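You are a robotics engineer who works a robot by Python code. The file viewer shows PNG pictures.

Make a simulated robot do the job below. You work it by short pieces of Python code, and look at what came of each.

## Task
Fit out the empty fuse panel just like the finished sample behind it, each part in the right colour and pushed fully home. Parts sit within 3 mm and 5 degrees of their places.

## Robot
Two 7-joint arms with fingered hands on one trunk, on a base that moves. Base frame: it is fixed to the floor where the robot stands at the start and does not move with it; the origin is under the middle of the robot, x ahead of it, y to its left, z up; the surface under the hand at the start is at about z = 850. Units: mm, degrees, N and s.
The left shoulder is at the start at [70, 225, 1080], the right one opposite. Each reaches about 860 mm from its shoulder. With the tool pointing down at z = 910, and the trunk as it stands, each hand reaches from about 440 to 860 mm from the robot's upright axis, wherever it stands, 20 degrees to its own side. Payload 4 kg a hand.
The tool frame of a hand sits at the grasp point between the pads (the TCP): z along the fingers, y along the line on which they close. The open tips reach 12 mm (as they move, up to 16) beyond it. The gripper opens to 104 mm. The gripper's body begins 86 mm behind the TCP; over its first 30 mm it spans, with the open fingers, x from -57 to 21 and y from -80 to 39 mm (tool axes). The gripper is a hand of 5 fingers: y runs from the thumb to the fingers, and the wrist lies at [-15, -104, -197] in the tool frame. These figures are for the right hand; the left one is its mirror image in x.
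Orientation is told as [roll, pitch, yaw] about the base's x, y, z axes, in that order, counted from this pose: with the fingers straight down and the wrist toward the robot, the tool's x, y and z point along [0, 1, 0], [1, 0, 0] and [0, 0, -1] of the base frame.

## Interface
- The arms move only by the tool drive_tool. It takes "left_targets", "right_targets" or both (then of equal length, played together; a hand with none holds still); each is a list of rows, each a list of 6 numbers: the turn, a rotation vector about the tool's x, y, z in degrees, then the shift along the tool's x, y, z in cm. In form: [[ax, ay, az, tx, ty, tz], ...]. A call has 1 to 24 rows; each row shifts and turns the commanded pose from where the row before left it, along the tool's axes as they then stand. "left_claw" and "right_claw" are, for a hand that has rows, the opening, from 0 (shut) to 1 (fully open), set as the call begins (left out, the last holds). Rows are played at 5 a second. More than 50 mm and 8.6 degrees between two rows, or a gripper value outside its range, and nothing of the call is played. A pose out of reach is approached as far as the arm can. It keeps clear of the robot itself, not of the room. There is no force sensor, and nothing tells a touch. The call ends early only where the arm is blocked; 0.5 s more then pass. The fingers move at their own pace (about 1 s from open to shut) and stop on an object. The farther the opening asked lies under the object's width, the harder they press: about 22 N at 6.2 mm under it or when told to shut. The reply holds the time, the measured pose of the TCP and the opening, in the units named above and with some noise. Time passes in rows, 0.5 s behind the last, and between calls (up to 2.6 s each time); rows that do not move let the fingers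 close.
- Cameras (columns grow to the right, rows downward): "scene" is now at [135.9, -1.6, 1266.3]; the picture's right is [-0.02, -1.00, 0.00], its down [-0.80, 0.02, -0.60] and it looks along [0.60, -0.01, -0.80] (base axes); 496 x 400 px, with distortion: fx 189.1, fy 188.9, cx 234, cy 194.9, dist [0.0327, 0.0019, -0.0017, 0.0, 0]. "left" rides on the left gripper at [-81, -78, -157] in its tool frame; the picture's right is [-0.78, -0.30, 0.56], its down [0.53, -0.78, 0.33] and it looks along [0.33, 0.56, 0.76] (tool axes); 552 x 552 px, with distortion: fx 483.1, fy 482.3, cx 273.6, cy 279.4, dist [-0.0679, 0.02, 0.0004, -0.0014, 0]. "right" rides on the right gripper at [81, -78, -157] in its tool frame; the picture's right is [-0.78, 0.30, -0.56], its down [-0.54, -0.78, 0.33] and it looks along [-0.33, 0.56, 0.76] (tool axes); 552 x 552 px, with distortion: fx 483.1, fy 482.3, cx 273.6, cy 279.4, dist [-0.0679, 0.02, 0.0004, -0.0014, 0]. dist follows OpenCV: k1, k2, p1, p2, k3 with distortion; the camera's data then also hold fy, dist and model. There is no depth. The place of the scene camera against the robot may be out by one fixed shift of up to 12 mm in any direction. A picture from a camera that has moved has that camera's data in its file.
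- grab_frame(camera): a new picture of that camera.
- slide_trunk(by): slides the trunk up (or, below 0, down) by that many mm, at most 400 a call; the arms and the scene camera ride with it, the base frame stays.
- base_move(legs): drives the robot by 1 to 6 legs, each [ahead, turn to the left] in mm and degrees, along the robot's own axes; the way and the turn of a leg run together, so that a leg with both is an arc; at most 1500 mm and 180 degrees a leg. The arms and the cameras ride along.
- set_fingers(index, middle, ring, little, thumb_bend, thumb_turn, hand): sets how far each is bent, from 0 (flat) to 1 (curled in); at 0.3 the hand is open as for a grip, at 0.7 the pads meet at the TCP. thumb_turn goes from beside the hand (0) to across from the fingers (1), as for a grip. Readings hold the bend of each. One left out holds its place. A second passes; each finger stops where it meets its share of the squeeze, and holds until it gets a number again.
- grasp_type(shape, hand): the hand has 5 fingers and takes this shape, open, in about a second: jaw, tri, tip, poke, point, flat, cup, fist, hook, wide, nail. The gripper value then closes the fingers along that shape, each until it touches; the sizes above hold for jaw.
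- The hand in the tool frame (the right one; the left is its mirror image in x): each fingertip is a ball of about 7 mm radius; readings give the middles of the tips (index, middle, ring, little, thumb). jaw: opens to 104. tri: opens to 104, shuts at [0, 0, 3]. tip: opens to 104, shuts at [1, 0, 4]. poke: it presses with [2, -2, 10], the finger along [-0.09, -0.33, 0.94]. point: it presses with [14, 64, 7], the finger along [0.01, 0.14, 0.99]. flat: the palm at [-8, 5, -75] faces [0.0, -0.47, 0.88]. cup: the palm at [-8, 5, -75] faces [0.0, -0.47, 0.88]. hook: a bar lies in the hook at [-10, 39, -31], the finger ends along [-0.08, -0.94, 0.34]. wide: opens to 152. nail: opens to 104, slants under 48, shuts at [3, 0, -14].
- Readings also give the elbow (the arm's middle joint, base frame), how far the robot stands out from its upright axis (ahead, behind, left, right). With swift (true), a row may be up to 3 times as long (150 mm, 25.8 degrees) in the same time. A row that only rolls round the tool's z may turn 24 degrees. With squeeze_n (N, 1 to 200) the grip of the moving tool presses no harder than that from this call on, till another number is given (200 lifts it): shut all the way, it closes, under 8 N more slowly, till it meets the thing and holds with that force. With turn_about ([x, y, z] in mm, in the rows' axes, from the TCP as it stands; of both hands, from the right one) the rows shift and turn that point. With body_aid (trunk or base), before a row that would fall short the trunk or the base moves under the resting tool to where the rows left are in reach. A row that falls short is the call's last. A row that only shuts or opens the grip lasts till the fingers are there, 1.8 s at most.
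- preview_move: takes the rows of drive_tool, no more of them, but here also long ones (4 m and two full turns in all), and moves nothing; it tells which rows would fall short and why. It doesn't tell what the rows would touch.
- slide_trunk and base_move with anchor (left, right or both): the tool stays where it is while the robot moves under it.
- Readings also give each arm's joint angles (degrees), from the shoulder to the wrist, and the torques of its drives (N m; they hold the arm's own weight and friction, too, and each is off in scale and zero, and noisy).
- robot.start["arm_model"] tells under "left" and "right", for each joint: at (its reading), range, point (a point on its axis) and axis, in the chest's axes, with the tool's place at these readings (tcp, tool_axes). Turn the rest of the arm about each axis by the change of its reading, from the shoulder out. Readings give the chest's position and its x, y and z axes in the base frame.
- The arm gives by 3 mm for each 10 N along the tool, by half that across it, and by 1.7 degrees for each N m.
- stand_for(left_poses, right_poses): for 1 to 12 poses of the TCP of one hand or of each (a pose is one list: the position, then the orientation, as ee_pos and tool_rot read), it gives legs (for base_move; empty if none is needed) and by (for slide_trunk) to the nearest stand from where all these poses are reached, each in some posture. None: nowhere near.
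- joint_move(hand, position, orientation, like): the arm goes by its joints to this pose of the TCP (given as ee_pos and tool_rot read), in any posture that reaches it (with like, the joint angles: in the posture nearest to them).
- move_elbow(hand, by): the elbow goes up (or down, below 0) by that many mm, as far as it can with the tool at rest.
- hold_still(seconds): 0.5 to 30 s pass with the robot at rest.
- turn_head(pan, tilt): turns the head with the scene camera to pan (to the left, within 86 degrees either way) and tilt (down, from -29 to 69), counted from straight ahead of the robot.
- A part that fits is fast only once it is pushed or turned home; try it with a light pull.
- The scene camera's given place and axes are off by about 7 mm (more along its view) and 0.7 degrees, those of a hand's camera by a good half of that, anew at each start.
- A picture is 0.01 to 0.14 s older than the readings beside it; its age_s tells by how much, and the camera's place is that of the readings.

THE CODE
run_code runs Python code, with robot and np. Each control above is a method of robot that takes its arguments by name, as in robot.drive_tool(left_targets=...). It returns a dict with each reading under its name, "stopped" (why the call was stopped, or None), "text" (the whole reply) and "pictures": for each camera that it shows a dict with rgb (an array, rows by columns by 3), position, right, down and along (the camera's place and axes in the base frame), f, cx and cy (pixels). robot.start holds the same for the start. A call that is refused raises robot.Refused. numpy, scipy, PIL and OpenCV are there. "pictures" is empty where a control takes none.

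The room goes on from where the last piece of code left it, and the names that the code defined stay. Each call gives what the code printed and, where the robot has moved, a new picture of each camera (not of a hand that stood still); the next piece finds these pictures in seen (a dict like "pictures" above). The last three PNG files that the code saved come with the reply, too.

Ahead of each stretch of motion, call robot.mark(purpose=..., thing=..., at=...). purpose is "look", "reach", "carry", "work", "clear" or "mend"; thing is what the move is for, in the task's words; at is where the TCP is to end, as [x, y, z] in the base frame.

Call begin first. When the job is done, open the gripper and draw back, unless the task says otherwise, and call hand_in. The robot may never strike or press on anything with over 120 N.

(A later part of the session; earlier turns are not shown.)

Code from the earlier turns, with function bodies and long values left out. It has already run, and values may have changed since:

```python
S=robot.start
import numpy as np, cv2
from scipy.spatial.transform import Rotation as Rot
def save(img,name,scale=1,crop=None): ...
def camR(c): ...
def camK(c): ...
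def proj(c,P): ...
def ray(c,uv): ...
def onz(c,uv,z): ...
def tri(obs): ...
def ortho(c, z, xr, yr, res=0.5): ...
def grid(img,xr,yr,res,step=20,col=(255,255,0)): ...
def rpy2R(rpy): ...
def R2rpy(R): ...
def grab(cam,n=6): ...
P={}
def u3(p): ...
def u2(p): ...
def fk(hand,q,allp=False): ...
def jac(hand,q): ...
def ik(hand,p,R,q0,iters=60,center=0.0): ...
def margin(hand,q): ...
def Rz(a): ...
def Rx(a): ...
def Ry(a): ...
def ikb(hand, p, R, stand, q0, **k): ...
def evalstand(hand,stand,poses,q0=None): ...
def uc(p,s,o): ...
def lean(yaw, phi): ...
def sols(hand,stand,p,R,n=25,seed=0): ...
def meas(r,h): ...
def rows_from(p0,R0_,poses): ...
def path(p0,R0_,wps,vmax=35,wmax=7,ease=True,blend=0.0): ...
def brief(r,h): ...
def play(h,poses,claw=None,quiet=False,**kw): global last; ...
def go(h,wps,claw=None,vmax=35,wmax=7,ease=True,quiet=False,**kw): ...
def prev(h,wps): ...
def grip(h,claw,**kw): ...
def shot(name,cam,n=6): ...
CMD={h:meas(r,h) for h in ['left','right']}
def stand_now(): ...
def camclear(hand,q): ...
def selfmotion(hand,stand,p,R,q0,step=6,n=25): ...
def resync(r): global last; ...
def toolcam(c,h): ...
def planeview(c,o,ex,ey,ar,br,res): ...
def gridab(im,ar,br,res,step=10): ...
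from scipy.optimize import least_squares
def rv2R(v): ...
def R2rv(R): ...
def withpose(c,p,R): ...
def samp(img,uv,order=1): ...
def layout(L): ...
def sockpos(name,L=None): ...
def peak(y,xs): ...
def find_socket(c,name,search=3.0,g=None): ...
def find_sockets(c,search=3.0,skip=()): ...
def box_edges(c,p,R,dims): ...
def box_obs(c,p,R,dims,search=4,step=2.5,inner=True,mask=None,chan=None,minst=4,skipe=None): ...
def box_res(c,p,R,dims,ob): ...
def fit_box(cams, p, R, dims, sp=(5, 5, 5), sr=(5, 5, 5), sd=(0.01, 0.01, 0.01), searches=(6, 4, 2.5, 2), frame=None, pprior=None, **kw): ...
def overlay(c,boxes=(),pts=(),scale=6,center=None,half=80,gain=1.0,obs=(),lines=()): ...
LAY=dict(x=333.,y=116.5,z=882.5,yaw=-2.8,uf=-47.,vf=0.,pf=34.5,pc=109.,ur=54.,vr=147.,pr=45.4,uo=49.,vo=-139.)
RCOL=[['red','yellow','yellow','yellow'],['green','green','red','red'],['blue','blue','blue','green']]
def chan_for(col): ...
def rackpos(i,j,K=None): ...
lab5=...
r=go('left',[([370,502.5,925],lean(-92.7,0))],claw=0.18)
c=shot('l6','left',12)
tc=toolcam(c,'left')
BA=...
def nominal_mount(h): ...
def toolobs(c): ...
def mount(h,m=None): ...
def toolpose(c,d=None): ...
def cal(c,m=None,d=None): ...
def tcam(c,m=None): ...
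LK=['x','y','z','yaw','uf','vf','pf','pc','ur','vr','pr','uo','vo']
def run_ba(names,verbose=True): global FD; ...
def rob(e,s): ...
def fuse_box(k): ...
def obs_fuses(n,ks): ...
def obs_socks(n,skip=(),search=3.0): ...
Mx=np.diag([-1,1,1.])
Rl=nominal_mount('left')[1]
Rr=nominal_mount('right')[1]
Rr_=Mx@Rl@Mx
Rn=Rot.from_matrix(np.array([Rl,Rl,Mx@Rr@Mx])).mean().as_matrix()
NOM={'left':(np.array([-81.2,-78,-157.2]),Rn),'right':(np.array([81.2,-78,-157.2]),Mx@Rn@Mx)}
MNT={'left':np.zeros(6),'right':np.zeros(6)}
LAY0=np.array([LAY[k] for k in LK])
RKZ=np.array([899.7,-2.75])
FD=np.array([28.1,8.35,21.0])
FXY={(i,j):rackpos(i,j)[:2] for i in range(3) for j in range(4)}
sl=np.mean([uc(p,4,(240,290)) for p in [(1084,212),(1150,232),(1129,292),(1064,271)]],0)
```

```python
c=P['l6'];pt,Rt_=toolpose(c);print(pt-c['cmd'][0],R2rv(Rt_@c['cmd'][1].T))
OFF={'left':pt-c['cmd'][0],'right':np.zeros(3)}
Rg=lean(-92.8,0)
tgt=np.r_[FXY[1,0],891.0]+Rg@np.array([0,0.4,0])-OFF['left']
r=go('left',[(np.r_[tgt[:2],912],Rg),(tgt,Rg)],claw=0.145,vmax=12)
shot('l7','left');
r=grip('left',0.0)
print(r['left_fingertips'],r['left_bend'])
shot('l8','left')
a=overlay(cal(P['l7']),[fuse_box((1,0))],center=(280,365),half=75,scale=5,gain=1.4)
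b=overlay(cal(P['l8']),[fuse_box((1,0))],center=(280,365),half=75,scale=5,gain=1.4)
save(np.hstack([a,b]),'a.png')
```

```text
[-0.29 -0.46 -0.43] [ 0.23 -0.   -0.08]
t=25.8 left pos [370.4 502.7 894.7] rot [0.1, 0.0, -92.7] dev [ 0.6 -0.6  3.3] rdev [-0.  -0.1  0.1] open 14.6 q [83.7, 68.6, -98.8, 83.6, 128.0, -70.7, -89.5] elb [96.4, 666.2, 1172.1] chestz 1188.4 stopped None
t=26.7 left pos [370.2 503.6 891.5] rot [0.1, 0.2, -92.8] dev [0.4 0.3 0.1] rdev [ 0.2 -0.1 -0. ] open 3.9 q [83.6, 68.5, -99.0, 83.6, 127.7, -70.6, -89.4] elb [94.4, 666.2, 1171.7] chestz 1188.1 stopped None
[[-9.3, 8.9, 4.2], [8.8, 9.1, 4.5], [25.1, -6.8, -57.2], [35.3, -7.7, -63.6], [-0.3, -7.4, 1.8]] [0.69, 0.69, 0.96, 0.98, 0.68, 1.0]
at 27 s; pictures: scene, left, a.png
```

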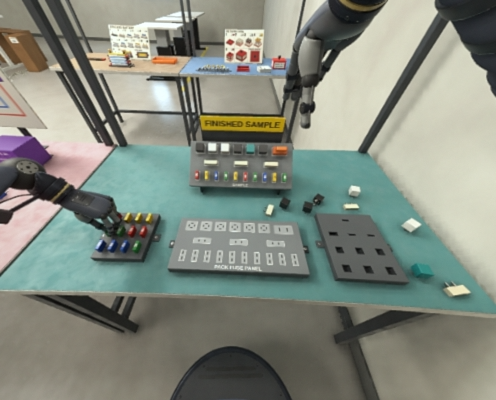

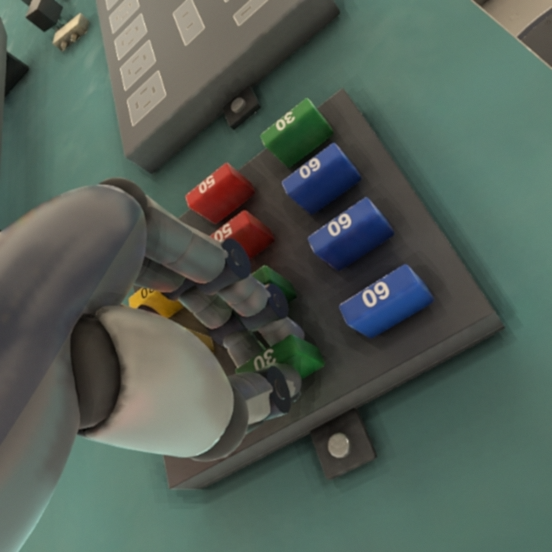

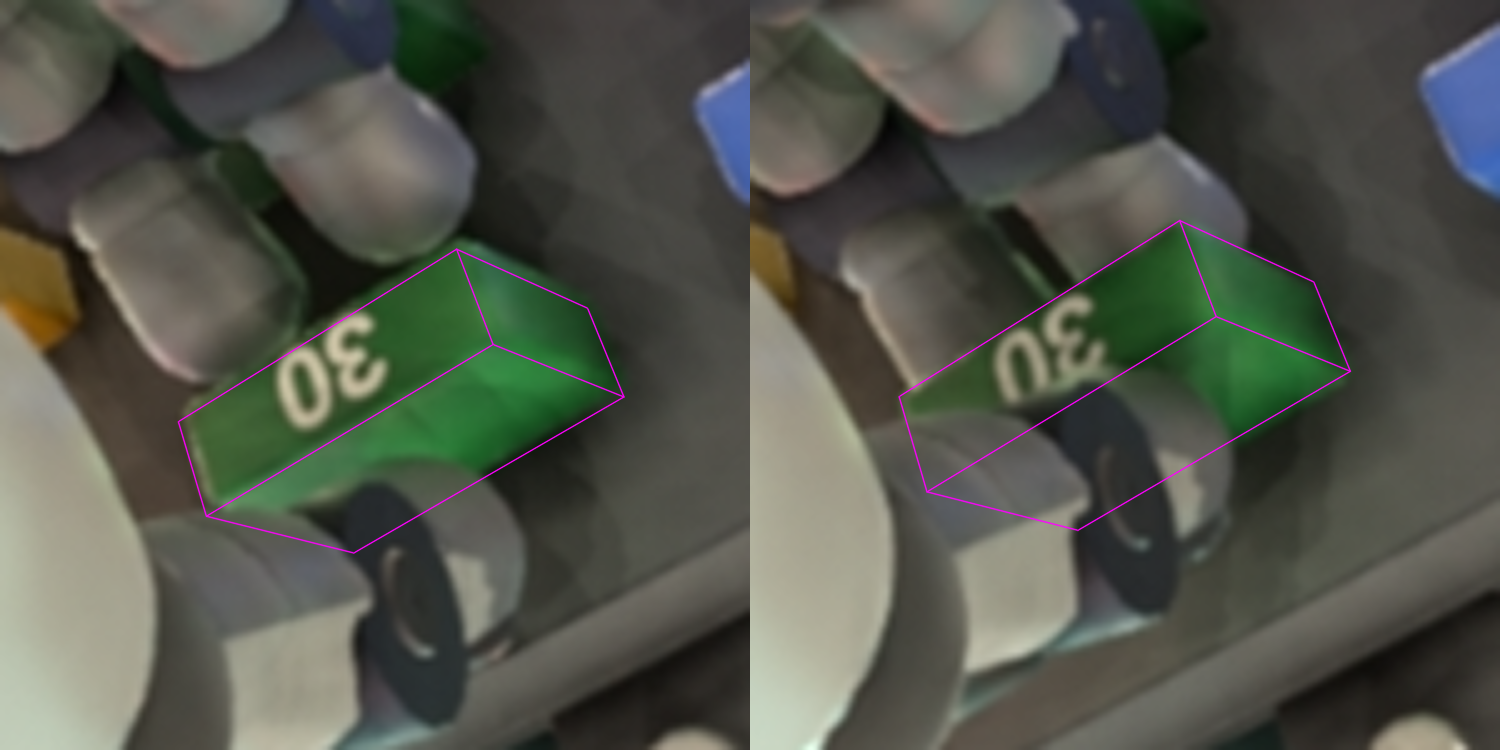

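```python
robot.mark(purpose='carry',thing='green fuse',at=[277,-39,897])
p0=CMD['left'][0]
r=go('left',[(p0+[0,0,40],Rg)],vmax=12)
print(r['left_fingertips'])
shot('l9','left',12)
for n in ['l8','l9']:
    obs_fuses(n,[(2,0),(2,1),(2,2),(2,3)]);obs_socks(n);print(list(P[n]['sobs']))
run_ba(['l3','l5','l6','r5','l8','l9'])
def inhand_from(c,box):
    p,R=toolpose(c);return R.T@(box[0]-p),R.T@box[1]
hp,hR=inhand_from(P['l8'],fuse_box((1,0)));print(hp,hR.round(3))
a=overlay(tcam(P['l8']),[(hp,hR,FD)],center=(295,375),half=60,scale=6,gain=1.5)
b=overlay(tcam(P['l9']),[(hp,hR,FD)],center=(295,375),half=60,scale=6,gain=1.5)
save(np.hstack([a,b]),'a.png')
```

```text
t=28.3 left pos [371.1 504.1 931.6] rot [0.1, 0.2, -92.8] dev [1.3 0.8 0.2] rdev [ 0.2 -0.1 -0. ] open 1.5 q [87.0, 69.9, -96.5, 85.4, 126.9, -75.0, -85.5] elb [89.6, 669.5, 1180.4] chestz 1188.2 stopped None
[[-10.5, 7.4, 4.5], [4.9, 8.3, 3.0], [25.0, -4.5, -64.7], [36.5, -5.8, -69.6], [-2.9, -7.7, 2.5]]
['r1', 'r2', 'r3']
['f1', 'c1', 'r1', 'r2', 'r3', 'r4']
mount L [ 0.47 -0.41  2.5   0.14 -0.18  0.05] [0.75 0.64 1.03 0.1  0.11 0.17]
mount R [-0.59 -0.27 -1.31 -0.   -0.09  0.15] [1.97 2.01 2.03 0.22 0.22 0.28]
{'x': 332.25, 'y': 114.2, 'z': 878.64, 'yaw': -2.85, 'uf': -47.9, 'vf': 0.74, 'pf': 34.85, 'pc': 109.92, 'ur': 52.9, 'vr': 150.48, 'pr': 45.94, 'uo': 49.62, 'vo': -139.96} [1.18 1.12 0.98 0.19 0.18 1.13 0.28 0.45 0.16 0.6  0.21 0.35 0.58]
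rack [896.14  -2.76] [28.37  8.44 20.97] [0.82 0.22 0.11 0.07 0.13]
l3 sock 1 0.05 fuse 287 0.18 tips [] corr [ 0.15  0.01 -0.17 -0.01 -0.01  0.03]
l5 sock 8 0.03 fuse 494 0.15 tips [ 0.3  0.4  0.5  0.2 -3.9 -0.7] corr [ 0.34 -0.15  0.18 -0.04 -0.02 -0.02]
l6 sock 5 0.03 fuse 344 0.15 tips [ 3.6  2.2  0.9 -1.7 -1.2  1.4] corr [ 0.02  0.19 -0.13  0.01 -0.   -0.07]
r5 sock 3 0.03 fuse 0  tips [] corr [-0.01 -0.02  0.04 -0.    0.   -0.01]
l8 sock 3 0.03 fuse 399 0.15 tips [] corr [ 0.21 -0.21  0.41  0.01  0.02  0.  ]
l9 sock 6 0.03 fuse 322 0.13 tips [] corr [-0.72  0.17 -0.32  0.02 -0.    0.07]
[-0.15  0.48  6.17] [[ 1.  0.  0.]
 [ 0. -1. -0.]
 [ 0.  0. -1.]]
at 28 s; pictures: scene, left, a.png
```

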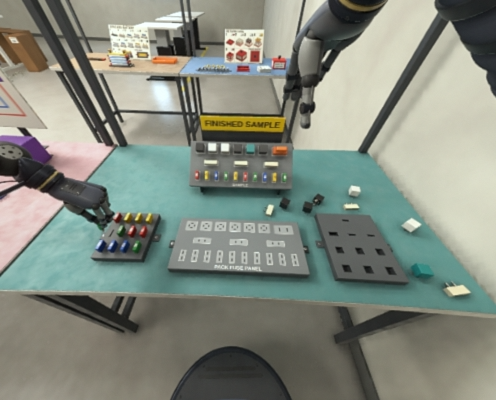

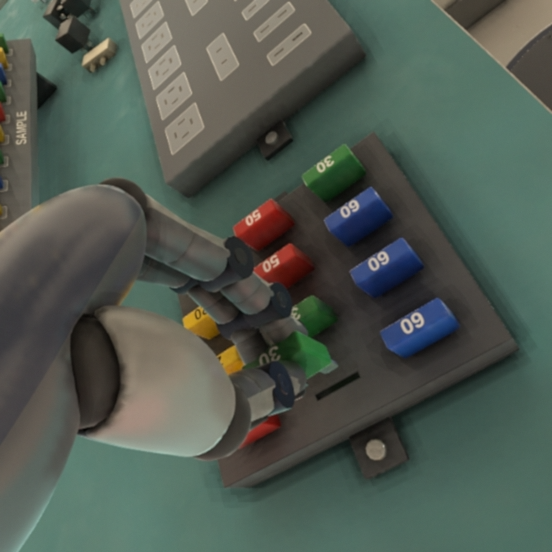

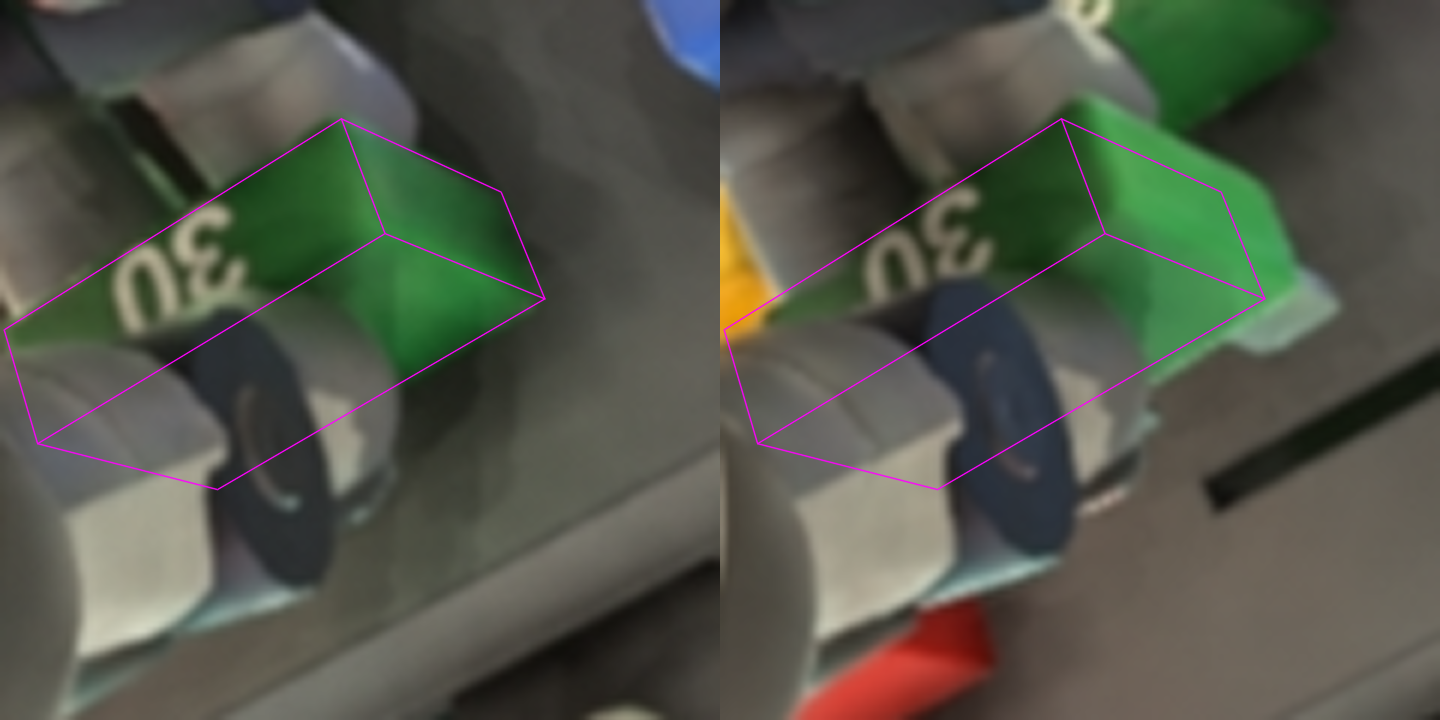

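```python
def thumbmask(poly,grow=3):
    m=np.zeros((552,552),np.uint8);cv2.fillPoly(m,[np.array(poly,np.int32)],1)
    return cv2.dilate(m,np.ones((2*grow+1,2*grow+1),np.uint8))>0
TM=thumbmask([(150,330),(228,374),(243,369),(262,366),(274,361),(288,362),(300,370),(307,383),(306,400),(290,420),(150,470)])
c=tcam(P['l9'])
f=fit_box([c],hp+[-2,0,0],hR,FD,sp=(3,2,1.5),sr=(4,4,4),chan=chan_for('green'),mask=TM,searches=(7,5,3,2))
print(f['p'],R2rv(f['R']@hR.T),f['sd'],f['n'],f['mad'],f['inl'])
save(overlay(c,[(f['p'],f['R'],FD)],center=(290,370),half=60,scale=10,gain=1.5,obs=f['obs']),'a.png')
```

```text
[-2.75 -0.07  6.68] [ 4.24 -2.72 -1.65] [0.48 0.63 1.26 0.68 0.69 0.77 0.01 0.01 0.01] 47 0.11698071615332253 0.9361702127659575
at 28 s; pictures: a.png
```

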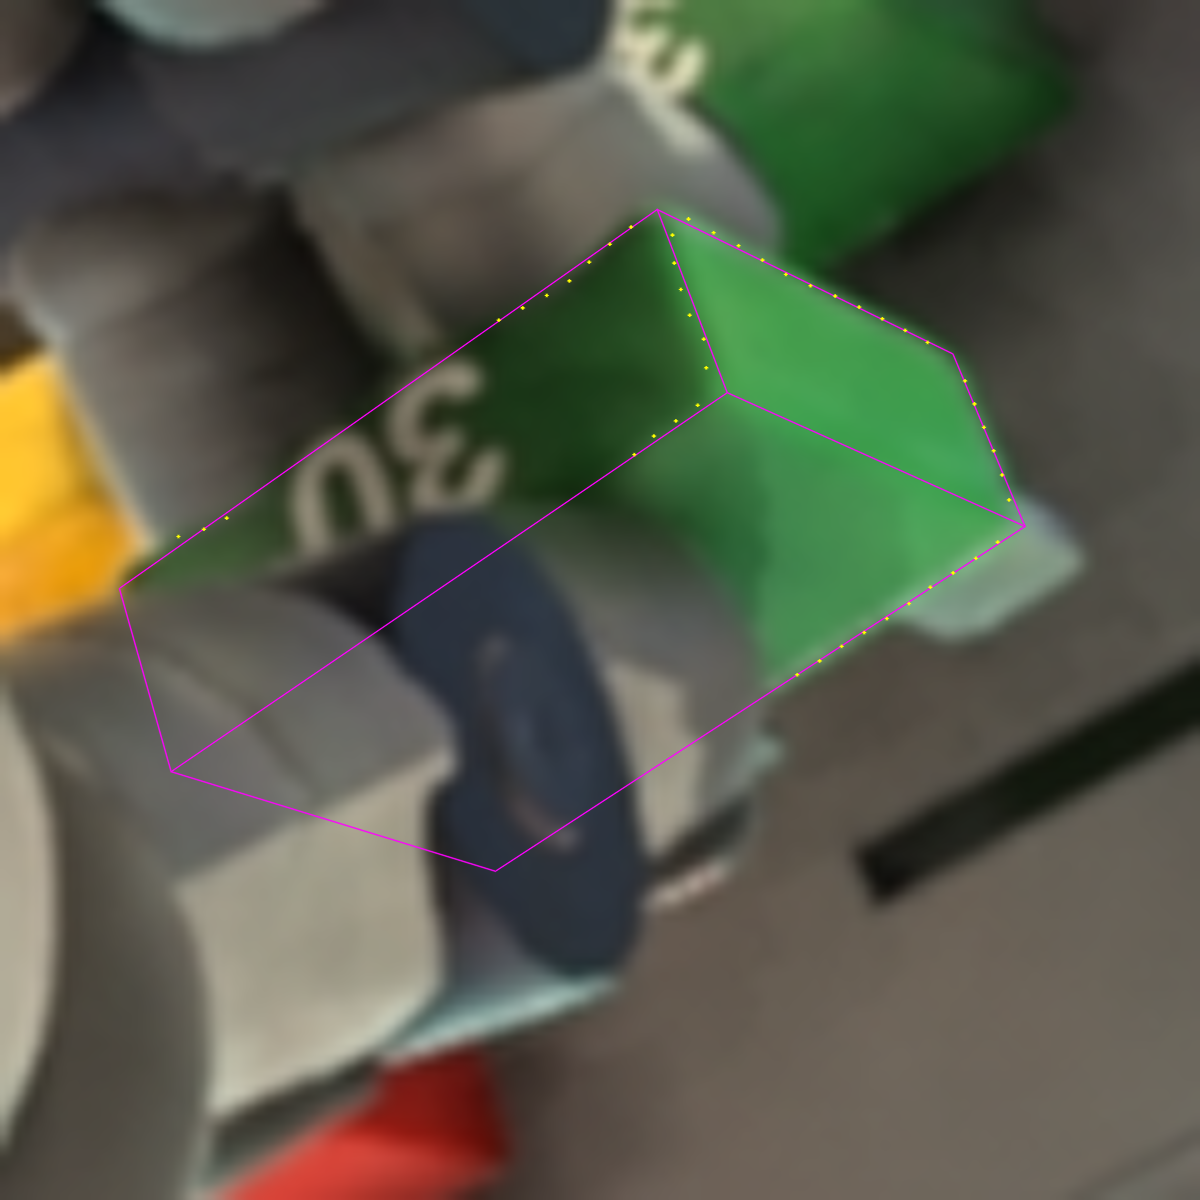

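```python
HP,HR=f['p'],f['R']
def tool_for(pp,RR,hp,hR):
    R=RR@hR.T;return pp-R@hp,R
def fuse_home(n,up=0): return sockpos(n)+[0,0,FD[2]/2+up],Rz(LAY['yaw'])
pt,Rt_=tool_for(*fuse_home('f10',21),HP,HR);print(pt,R2rpy(Rt_))
p0=CMD['left'][0]
r=go('left',[(p0+[-10,-25,18],Rg),([300,230,955],Rg)],vmax=45)
shot('l10','left',8)
r=go('left',[(pt+[0,25,20],Rt_),(pt,Rt_)],vmax=45);print(r['left_fingertips'])
shot('l11','left',12)
for n in ['l10','l11']: obs_socks(n);print(list(P[n]['sobs']))
run_ba(['l3','l5','l6','r5','l8','l9','l10','l11'])
save(np.hstack([P['l10']['rgb'],P['l11']['rgb']])*1.2,'b.png',1.4)
c=tcam(P['l11'])
f=fit_box([c],HP,HR,FD,sp=(3,2,1.5),sr=(4,4,4),chan=chan_for('green'),mask=TM,searches=(7,5,3,2))
print(f['p'],R2rv(f['R']@hR.T),f['sd'],f['n'],f['mad'],f['inl'])
save(overlay(c,[(f['p'],f['R'],FD)],center=(300,375),half=60,scale=10,gain=1.5,obs=f['obs']),'a.png')
```

```text
[279.08 -39.11 916.92] [  2.84  -4.   -94.6 ]
t=30.4 left pos [298.5 229.2 953.2] rot [0.0, 0.3, -92.8] dev [-1.5 -0.8 -1.8] rdev [ 0.3 -0.  -0. ] open 1.9 q [95.0, 50.2, -102.6, 118.1, 108.6, -48.5, -34.3] elb [185.3, 608.0, 1202.3] chestz 1186.8 stopped None
t=32.3 left pos [278.4 -40.2 915.1] rot [2.7, -3.7, -94.4] dev [-0.7 -1.1 -1.8] rdev [0.3 0.1 0.2] open 2.1 q [90.2, 5.4, -104.6, 98.3, 86.1, -34.6, -1.2] elb [288.1, 376.0, 1182.8] chestz 1187.5 stopped None
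[[-7.9, 7.8, 4.4], [10.1, 6.9, 2.5], [24.7, -3.7, -65.6], [36.8, -6.5, -71.4], [-0.4, -6.9, 2.7]]
['f1', 'f2', 'f3', 'f4', 'f5', 'f6', 'f7', 'f8', 'f9', 'f10', 'c3']
[]
mount L [ 0.31 -1.02  1.27  0.25 -0.23  0.24] [0.67 0.47 0.84 0.05 0.09 0.09]
mount R [-0.87 -1.33 -2.67  0.11 -0.15  0.29] [1.91 1.92 1.87 0.21 0.21 0.26]
{'x': 330.4, 'y': 113.12, 'z': 878.17, 'yaw': -3.09, 'uf': -48.16, 'vf': 0.16, 'pf': 35.02, 'pc': 110.08, 'ur': 53.11, 'vr': 150.85, 'pr': 46.0, 'uo': 49.89, 'vo': -140.12} [0.63 0.62 0.85 0.1  0.11 0.18 0.07 0.24 0.12 0.33 0.11 0.32 0.38]
rack [895.93  -2.92] [28.55  8.49 21.13] [0.81 0.16 0.07 0.06 0.11]
l3 sock 1 0.04 fuse 287 0.17 tips [] corr [ 0.1  -0.12 -0.09 -0.02 -0.01  0.02]
l5 sock 8 0.03 fuse 494 0.16 tips [-0.1  0.5  0.4  0.2 -4.  -1.3] corr [ 0.45 -0.07  0.38 -0.05 -0.01 -0.03]
l6 sock 5 0.03 fuse 344 0.16 tips [ 3.3  2.2  0.8 -1.7 -1.3  0.8] corr [-0.1   0.09 -0.21  0.01  0.   -0.07]
r5 sock 3 0.05 fuse 0  tips [] corr [-0.04 -0.03  0.09 -0.    0.01 -0.01]
l8 sock 3 0.04 fuse 399 0.16 tips [] corr [ 0.07 -0.21  0.18  0.    0.02 -0.  ]
l9 sock 6 0.02 fuse 322 0.14 tips [] corr [-0.82  0.06 -0.36  0.02 -0.    0.07]
l10 sock 11 0.09 fuse 0  tips [] corr [ 0.35  0.29  0.01  0.02 -0.01  0.01]
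l11 sock 0  fuse 0  tips [] corr [0. 0. 0. 0. 0. 0.]
[-0.21 -0.19  6.75] [5.11 0.1  0.61] [0.53 0.67 1.33 0.9  0.79 0.9  0.01 0.01 0.01] 44 0.1160101560287649 0.7954545454545454
at 32 s; pictures: scene, left, b.png, a.png
```

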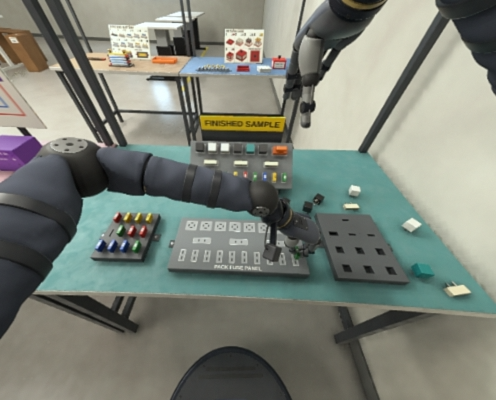

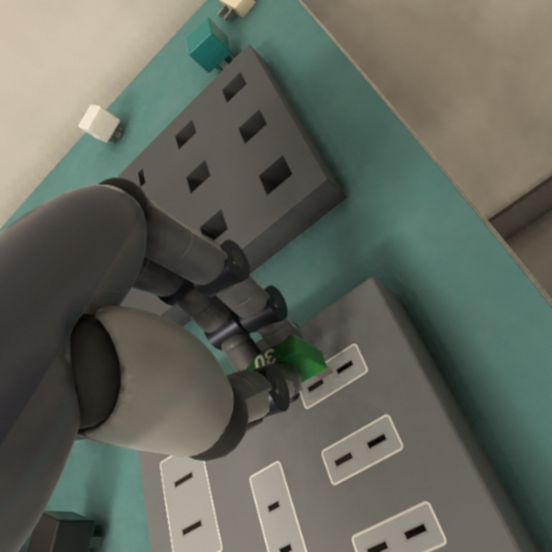

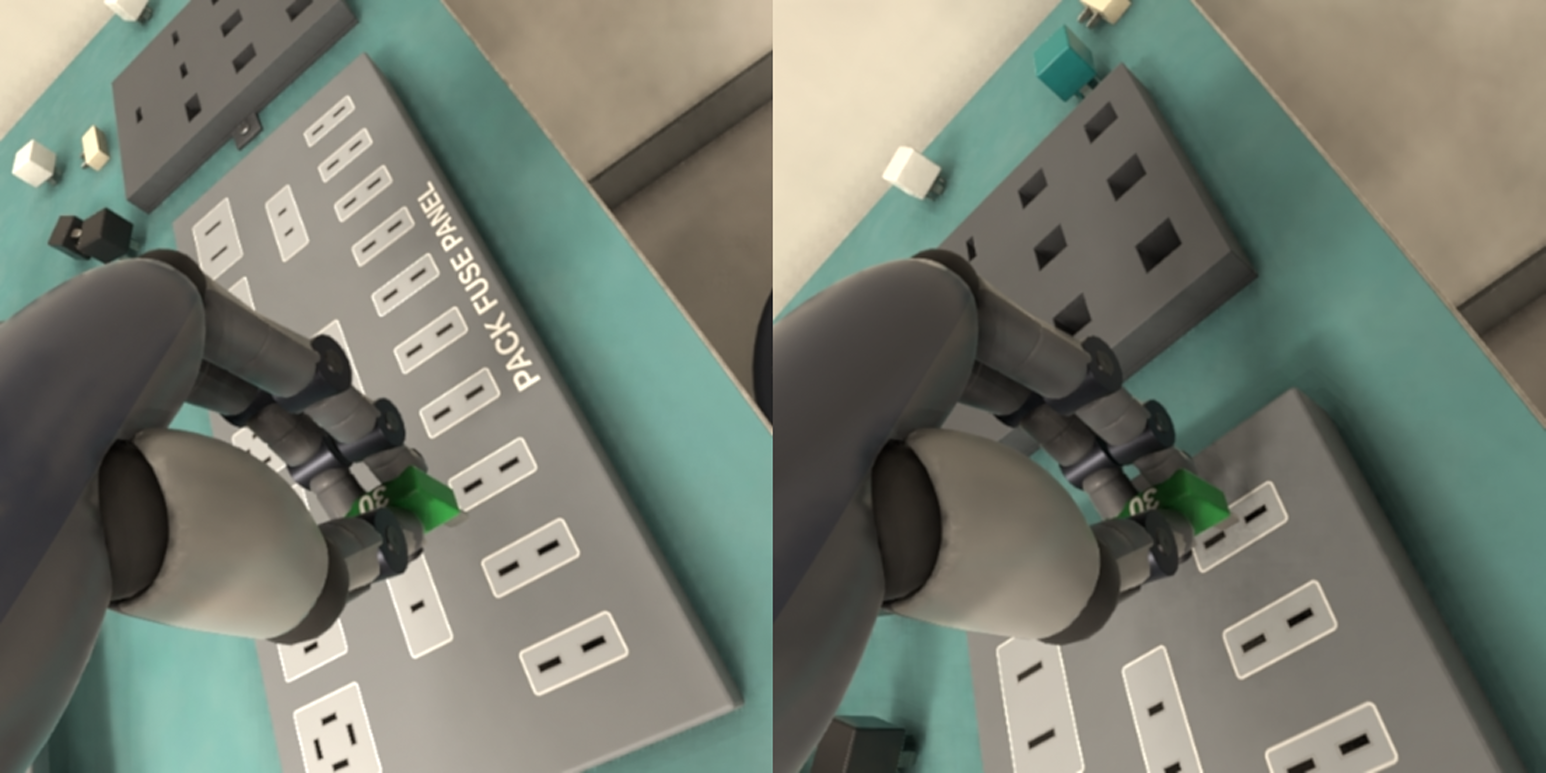

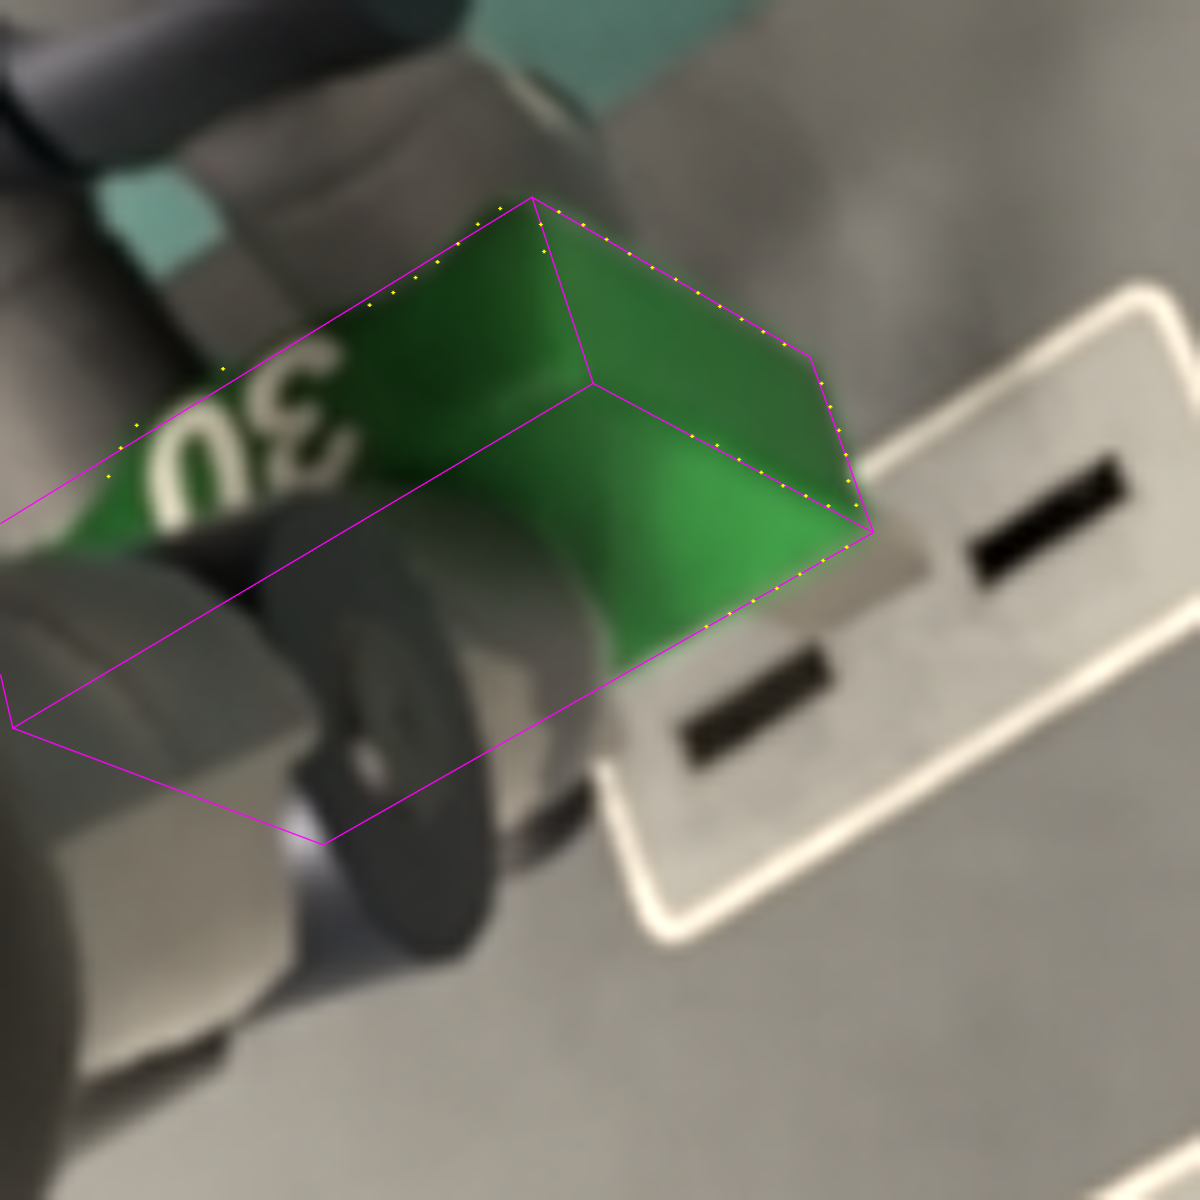

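```python
BA=BA.replace("out.append((x[12:o1]-LAY0)/np.array([20,20,20,5,3,3,1,3,3,3,1,3,3]))","out.append((x[12:o1]-LAY0)/LAYS)")
exec(BA)
LAY0=np.array([330.4,113,878,-3,-48,0,35,110,53,151,46,50,-140.]);LAYS=np.array([20,20,20,5,.1,.1,.02,.05,.15,.3,.03,.3,.3])
obs_socks('l11');print(list(P['l11']['sobs']))
BAN=['l3','l5','l6','r5','l8','l9','l10','l11']
run_ba(BAN)
def onplane(c,uv,o,n):
    d=ray(c,uv);p=np.array(c['position']);t=((o-p)@n)/(d@n);return p+d*t[:,None]
c=tcam(P['l11'])
f=fit_box([c],np.array([-0.2,-0.2,6.5]),f['R'],FD,sp=(3,2,1.5),sr=(4,4,4),chan=chan_for('green'),mask=TM,searches=(4,3,2))
print(f['p'],R2rv(f['R']@hR.T),f['sd'])
q=onplane(c,[uc((930,570),10,(240,315)),uc((822,632),10,(240,315)),uc((622,735),10,(240,315))],f['p']+f['R']@[0,0.4,0],f['R'][:,1]);print((q-f['p'])@f['R'])
c9=tcam(P['l9']);f9=fit_box([c9],HP,HR,FD,sp=(3,2,1.5),sr=(4,4,4),chan=chan_for('green'),mask=TM,searches=(4,3,2))
q=onplane(c9,[uc((1083,560),10,(230,310)),uc((965,640),10,(230,310)),uc((783,750),10,(230,310))],f9['p']+f9['R']@[0,0.4,0],f9['R'][:,1]);print((q-f9['p'])@f9['R'])
cc=cal(P['l11'])
q=onz(cc,[uc(p,10,(240,315)) for p in [(680,733),(697,773),(835,683),(818,642),(967,550),(985,590),(1130,492),(1113,453)]],LAY['z']);print((q-sockpos('f10'))@Rz(LAY['yaw']))
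q=onz(cal(P['l9']),[uc(p,6,(235,315)) for p in [(482,480),(494,514)]],RKZ[0]-FD[2]);print((q-fuse_box((1,0))[0])@Rz(RKZ[1]))
pt,Rt_=toolpose(P['l11']);print('fuse rel socket',(pt+Rt_@f['p']-sockpos('f10'))@Rz(LAY['yaw']),R2rv(Rz(LAY['yaw']).T@Rt_@f['R']))
```

```text
['f9']
mount L [ 1.02 -0.74  1.95  0.24 -0.31  0.27] [0.52 0.39 0.75 0.05 0.07 0.06]
mount R [-0.8  -1.32 -2.12  0.1  -0.13  0.25] [1.87 1.89 1.56 0.2  0.2  0.18]
{'x': 330.54, 'y': 113.28, 'z': 877.67, 'yaw': -3.11, 'uf': -48.06, 'vf': 0.03, 'pf': 34.99, 'pc': 110.0, 'ur': 53.04, 'vr': 150.89, 'pr': 45.99, 'uo': 49.92, 'vo': -140.01} [0.44 0.41 0.79 0.06 0.07 0.09 0.02 0.05 0.08 0.15 0.03 0.19 0.2 ]
rack [895.51  -2.91] [28.5   8.47 21.1 ] [0.77 0.14 0.06 0.06 0.1 ]
l3 sock 1 0.02 fuse 287 0.17 tips [] corr [-0.01 -0.1  -0.14 -0.01  0.    0.02]
l5 sock 8 0.03 fuse 494 0.16 tips [ 0.1  0.2  0.4  0.  -3.8 -1.3] corr [ 0.55 -0.07  0.3  -0.05 -0.01 -0.03]
l6 sock 5 0.03 fuse 344 0.16 tips [ 3.4  1.8  0.8 -1.9 -1.1  0.9] corr [-0.08  0.15 -0.24  0.01  0.   -0.08]
r5 sock 3 0.05 fuse 0  tips [] corr [-0.04 -0.03  0.07 -0.    0.01 -0.01]
l8 sock 3 0.05 fuse 399 0.16 tips [] corr [ 0.04 -0.16  0.19  0.    0.01 -0.  ]
l9 sock 6 0.02 fuse 322 0.14 tips [] corr [-0.8   0.13 -0.41  0.02  0.    0.06]
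l10 sock 11 0.09 fuse 0  tips [] corr [ 0.34  0.56  0.08  0.03 -0.01  0.01]
l11 sock 1 0.02 fuse 0  tips [] corr [-0.   -0.48  0.16 -0.01  0.    0.  ]
[-0.07 -0.25  6.83] [4.66 0.31 0.27] [0.52 0.67 1.34 0.9  0.8  0.86 0.01 0.01 0.01]
[[-10.92   0.4  -23.63]
 [ -5.19   0.4  -23.67]
 [  5.06   0.4  -22.78]]
[[-10.83   0.4  -22.98]
 [ -4.18   0.4  -23.25]
 [  5.65   0.4  -22.64]]
[[ 12.6   -0.9    0.  ]
 [ 12.49   1.25   0.  ]
 [  4.4    1.13   0.  ]
 [  4.44  -1.04   0.  ]
 [ -4.02  -0.92   0.  ]
 [ -4.08   1.2    0.  ]
 [-12.21   0.96   0.  ]
 [-12.22  -1.07   0.  ]]
[[ 12.31  -1.51 -10.55]
 [ 12.39   1.53 -10.55]]
fuse rel socket [ 4.69  1.51 31.04] [ 0.64 -3.   -1.4 ]
at 32 s; pictures: none, as the robot has not moved
```

```python
SL=r'''
SLOT={'f':[(8.3,0,8.2,2.1),(-8.3,0,8.2,2.1)],'c':[(0,9,5,2.2),(0,-9,5,2.2)],'r':[(8.5,0,2.2,7.3),(-8.5,0,2.2,7.3),(0,8.5,7.3,2.2),(0,-8.5,7.3,2.2)],'o':[(0,12,13,2.4),(0,-12,13,2.4)]}
def find_slot(c,name,i,g,search=1.5):
    s=SLOT[name[0]][i];R=Rz(LAY['yaw']);o=sockpos(name)+R@[s[0],s[1],0];res=0.2
    if ((o-c['position'])@c['along'])<50: return None
    v=o-c['position'];dist=np.linalg.norm(v);mmpx=dist/c['f']/max(0.25,abs(v[2])/dist)**0.5
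    if mmpx>1.15: return None
    du=dv=0
    for it,mg in enumerate([search+1.2,2.0,2.0]):
        a=np.arange(-s[2]/2-mg,s[2]/2+mg+.01,res);b=np.arange(-s[3]/2-mg,s[3]/2+mg+.01,res);a-=a.mean();b-=b.mean()
        A,B=np.meshgrid(a,b)
        uv=proj(c,o+np.stack([A.ravel()+du,B.ravel()+dv,0*A.ravel()],1)@R.T)
        if uv.min()<1 or uv[:,0].max()>g.shape[1]-2 or uv[:,1].max()>g.shape[0]-2: return None
        im=samp(g,uv).reshape(A.shape)
        bd=np.r_[im[0],im[-1],im[:,0],im[:,-1]];bg=np.median(bd);lo=np.percentile(im,3)
        if bg-lo<0.22*bg: return None
        w=np.clip((bg-im)/(bg-lo)-0.25,0,0.6)
        mu,mv=(w*A).sum()/w.sum(),(w*B).sum()/w.sum();du+=mu;dv+=mv
    su,sv=np.sqrt((w*(A-mu)**2).sum()/w.sum()*12),np.sqrt((w*(B-mv)**2).sum()/w.sum()*12)
    ok=(bg-bd.min())<0.22*(bg-lo) and abs(max(su,sv)-max(s[2],s[3]))<0.9 and 1.6<min(su,sv)<3.3 and np.hypot(du,dv)<search+1.5
    return dict(uv=proj(c,o+R@[du,dv,0])[0],du=du,dv=dv,su=su,sv=sv,ok=ok)
def obs_slots(c,cc,skip=(),search=1.5):
    g=c['rgb'].mean(2);out={}
    for n in layout(LAY):
        if n in skip: continue
        for i in range(len(SLOT[n[0]])):
            f=find_slot(cc,n,i,g,search)
            if f and f['ok']: out[n,i]=f
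    return out
def localize(n,skip=(),verbose=True):
    c=P[n];c['corr']=np.zeros(6)
    for search in (3.0,1.5):
        cc=cal(c);so={k:v['uv'] for k,v in find_sockets(cc,search,skip).items() if v['ok']};sl=obs_slots(c,cc,skip,search)
        Pt=[sockpos(k) for k in so]+[sockpos(k[0])+Rz(LAY['yaw'])@np.r_[SLOT[k[0][0]][k[1]][:2],0] for k in sl]
        U=list(so.values())+[v['uv'] for v in sl.values()]
        if not U: print('no features',n);return None
        Pt=np.array(Pt);U=np.array(U);sg=np.array([.5,.5,.5,.08,.08,.08]);p0,R0_=toolobs(c);t,Rm=mount(c['cam'])
        def f(x,raw=False):
            R=rv2R(x[3:])@R0_;e=(proj(withpose(c,p0+x[:3]+R@t,R@Rm),Pt)-U).ravel()
            return e if raw else np.r_[rob(e,0.4 if search<2 else 1.5)/0.15,x/sg]
        sol=least_squares(f,c['corr']);c['corr']=sol.x
    c['sobs']=so;c['slobs']={k:v['uv'] for k,v in sl.items()};e=f(sol.x,True)
    if verbose: print(n,'sockets',len(so),'slots',len(sl),'rms',round(float(np.sqrt(np.mean(e**2))),2),'corr',sol.x)
    return cal(c)
'''
exec(SL)
for n in ['l10','l11','r5','l3']:
    o=obs_slots(P[n],cal(P[n]))
    print(n)
    for k,v in o.items(): print('  ',k,[round(float(v[a]),2) for a in ['du','dv','su','sv']])
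```

```text
l10
   ('f1', 0) [0.23, 0.06, 8.03, 2.33]
   ('f1', 1) [0.28, 0.08, 7.95, 2.28]
   ('f2', 0) [0.24, -0.0, 7.91, 2.32]
   ('f2', 1) [0.25, 0.01, 7.92, 2.27]
   ('f3', 0) [0.25, -0.03, 7.97, 2.35]
   ('f3', 1) [0.23, -0.01, 7.96, 2.31]
   ('f4', 0) [0.18, -0.06, 8.0, 2.4]
   ('f4', 1) [0.27, -0.06, 7.98, 2.41]
   ('f5', 0) [0.13, -0.14, 8.04, 2.48]
   ('f5', 1) [0.19, -0.11, 7.96, 2.48]
   ('f6', 0) [0.16, -0.19, 8.04, 2.58]
   ('f6', 1) [0.18, -0.17, 8.0, 2.57]
   ('f7', 0) [0.14, -0.23, 7.99, 2.68]
   ('f7', 1) [0.17, -0.22, 8.02, 2.7]
   ('f8', 0) [0.11, -0.3, 7.83, 2.84]
   ('f8', 1) [0.18, -0.28, 8.11, 2.83]
   ('f9', 0) [0.18, -0.32, 7.69, 3.02]
   ('f9', 1) [0.21, -0.31, 7.63, 2.99]
   ('c1', 0) [0.23, -0.08, 5.63, 2.28]
   ('c3', 0) [0.23, -0.45, 5.62, 2.95]
   ('c3', 1) [0.17, -0.36, 5.4, 3.05]
   ('r1', 0) [0.31, 0.15, 2.31, 7.21]
   ('r1', 1) [0.26, 0.09, 2.35, 7.1]
   ('r1', 3) [0.23, 0.09, 7.02, 2.28]
l11
   ('f8', 1) [0.21, 0.16, 8.11, 2.35]
   ('f9', 0) [0.19, 0.07, 8.1, 2.39]
   ('f9', 1) [0.24, 0.06, 8.03, 2.29]
   ('c3', 1) [0.38, 0.18, 5.8, 2.34]
   ('o', 0) [0.72, 0.12, 12.91, 2.49]
   ('o', 1) [0.64, 0.06, 12.93, 2.48]
r5
   ('r5', 0) [0.05, -0.07, 2.44, 6.93]
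   ('r5', 3) [0.11, -0.06, 7.16, 2.47]
   ('r6', 0) [0.02, 0.09, 2.49, 6.83]
   ('r6', 1) [0.04, -0.06, 2.42, 6.91]
   ('r6', 2) [0.04, 0.03, 6.94, 2.48]
   ('r6', 3) [0.12, 0.0, 7.15, 2.5]
   ('o', 0) [0.31, 0.03, 12.92, 2.77]
l3
   ('r1', 0) [0.11, 0.06, 2.44, 7.03]
   ('r1', 1) [0.03, 0.03, 2.44, 7.0]
   ('r1', 2) [0.11, 0.06, 7.08, 2.43]
   ('r1', 3) [0.06, -0.01, 6.99, 2.42]
at 32 s; pictures: none, as the robot has not moved
```

```python
def held_fuse(n,col,hp0,hR0,show=True,sp=(3,2,1.5)):
    c=tcam(P[n])
    f=fit_box([c],hp0,hR0,FD,sp=sp,sr=(4,4,4),chan=chan_for(col),mask=TM,searches=(7,5,3,2))
    print(' in hand',f['p'],R2rv(f['R']@hR.T),'n',f['n'],'inl',round(f['inl'],2))
    return f
def blades(p,R):
    out=[]
    for s in (-1,1):
        q=[p+R@np.array([s*8+a,0,b]) for a,b in [(-3.15,-10.55),(-3.15,-23.0),(3.15,-23.0),(3.15,-10.55)]]
        out+=[(q[i],q[i+1],(0,255,255)) for i in range(3)]
    return out
def rel(n,hp,hR_,sock):
    pt,Rt_=toolpose(P[n]);Rp=Rz(LAY['yaw'])
    return (pt+Rt_@hp-sockpos(sock))@Rp,Rp.T@Rt_@hR_
def correct(n,hp,hR_,pp,RR):
    # commanded pose that puts the held part at (pp,RR)
    c=P[n];pt,Rt_=toolpose(c);pw,Rw=tool_for(pp,RR,hp,hR_)
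    return c['cmd'][0]+(pw-pt),(Rw@Rt_.T)@c['cmd'][1]
def show_fuse(n,f,name='a.png'):
    save(overlay(tcam(P[n]),[(f['p'],f['R'],FD)],center=(305,372),half=60,scale=8,gain=1.3,obs=f['obs'],lines=blades(f['p'],f['R'])),name)
localize('l11')
a,b=rel('l11',f['p'],f['R'],'f10');print(a,R2rv(b))
tp,tR=correct('l11',f['p'],f['R'],*fuse_home('f10',15.5))
r=go('left',[(tp,tR)],vmax=6,wmax=3);print(r['left_fingertips'])
shot('l12','left',12);localize('l12')
f=held_fuse('l12','green',np.array([0,-0.2,6.5]),f['R'])
a,b=rel('l12',f['p'],f['R'],'f10');print(a,R2rv(b),'tips',a+b@[0,0,-23])
show_fuse('l12',f)
```

```text
l11 sockets 1 slots 6 rms 0.16 corr [ 0.03 -0.72 -0.43 -0.04  0.05 -0.07]
[ 4.73  1.27 30.45] [ 0.61 -2.96 -1.47]
t=33.1 left pos [274.4 -40.1 911.4] rot [0.0, -4.4, -93.1] dev [-0.2 -0.  -1.1] rdev [ 0.2 -0.1 -0.2] open 2.8 q [89.0, 5.7, -104.3, 97.9, 87.4, -34.4, -0.8] elb [288.3, 379.8, 1177.1] chestz 1187.5 stopped None
[[-7.2, 6.5, 3.2], [9.0, 7.5, 3.5], [24.7, -3.7, -65.6], [36.8, -6.5, -71.4], [1.0, -6.7, 1.5]]
l12 sockets 1 slots 5 rms 0.16 corr [ 0.12  0.23 -0.33  0.    0.02  0.03]
 in hand [ 0.45 -0.46  6.72] [ 5.04 -1.24  4.33] n 44 inl 0.86
[ 0.85  0.93 26.58] [ 0.41  1.13 -4.34] tips [0.4  1.11 3.58]
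at 33 s; pictures: scene, left, a.png
```

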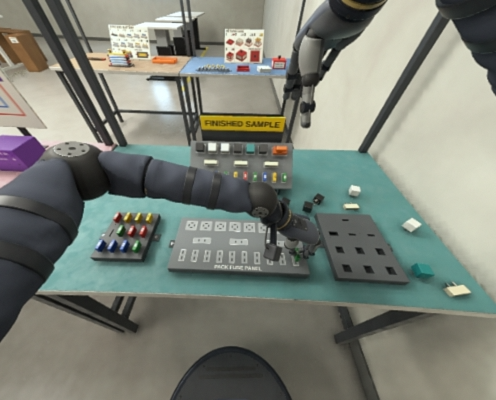

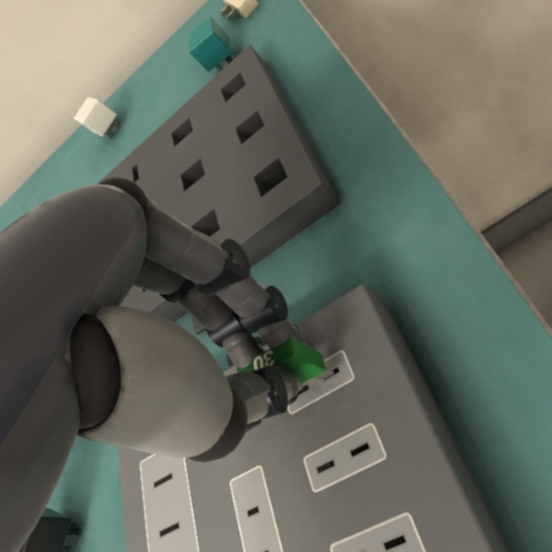

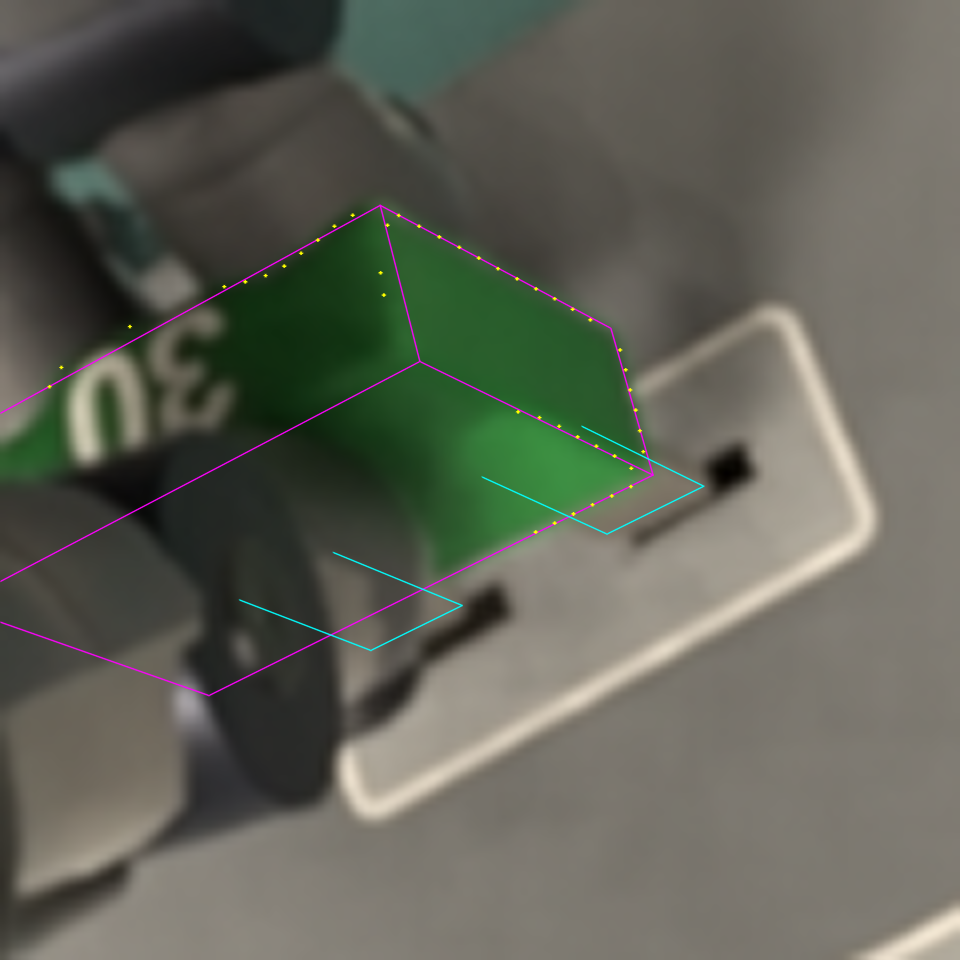

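```python
r=grip('left',0.0,squeeze_n=10);print(r['left_fingertips'],r['left_bend'])
for i in range(3):
    shot('l13','left',6)
    f=held_fuse('l13','green',np.array([0,-0.2,6.5]),f['R'])
    if i<2:
        r=robot.hold_still(seconds=0.5);last=r;print(r['left_opening'],r['left_fingertips'])
localize('l13')
a,b=rel('l13',f['p'],f['R'],'f10');print(a,R2rv(b),'tips',a+b@[0,0,-23])
show_fuse('l13',f)
```

```text
t=33.7 left pos [274.3 -40.2 911.5] rot [0.1, -4.4, -93.1] dev [-0.3 -0.1 -1. ] rdev [ 0.2 -0.2 -0.2] open 2.6 q [89.0, 5.6, -104.3, 97.9, 87.3, -34.4, -0.8] elb [288.3, 379.8, 1177.1] chestz 1187.5 stopped None
[[-7.2, 6.5, 3.2], [9.0, 8.2, 4.5], [24.7, -3.7, -65.6], [36.8, -6.5, -71.4], [2.3, -9.2, 2.8]] [0.7, 0.7, 1.0, 1.0, 0.69, 1.0]
 in hand [ 1.46 -0.88  6.83] [ 5.29 -2.06  7.83] n 45 inl 0.89
2.4 [[-7.9, 7.0, 4.1], [8.3, 7.0, 2.9], [24.7, -3.7, -65.6], [36.8, -6.5, -71.4], [2.3, -9.2, 2.8]]
 in hand [ 1.11 -0.88  6.99] [ 4.1  -2.01  8.5 ] n 47 inl 0.91
2.4 [[-8.9, 7.4, 3.8], [8.3, 7.0, 2.9], [24.7, -3.7, -65.6], [36.8, -6.5, -71.4], [2.3, -9.2, 2.8]]
 in hand [ 1.05 -0.88  6.94] [ 3.72 -1.3   8.91] n 47 inl 0.85
l13 sockets 1 slots 5 rms 0.16 corr [-0.06  0.15 -0.38 -0.    0.01  0.  ]
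[ 1.33  1.18 26.38] [-0.88  0.93 -8.96] tips [0.93 0.86 3.39]
at 35 s; pictures: scene, a.png
```

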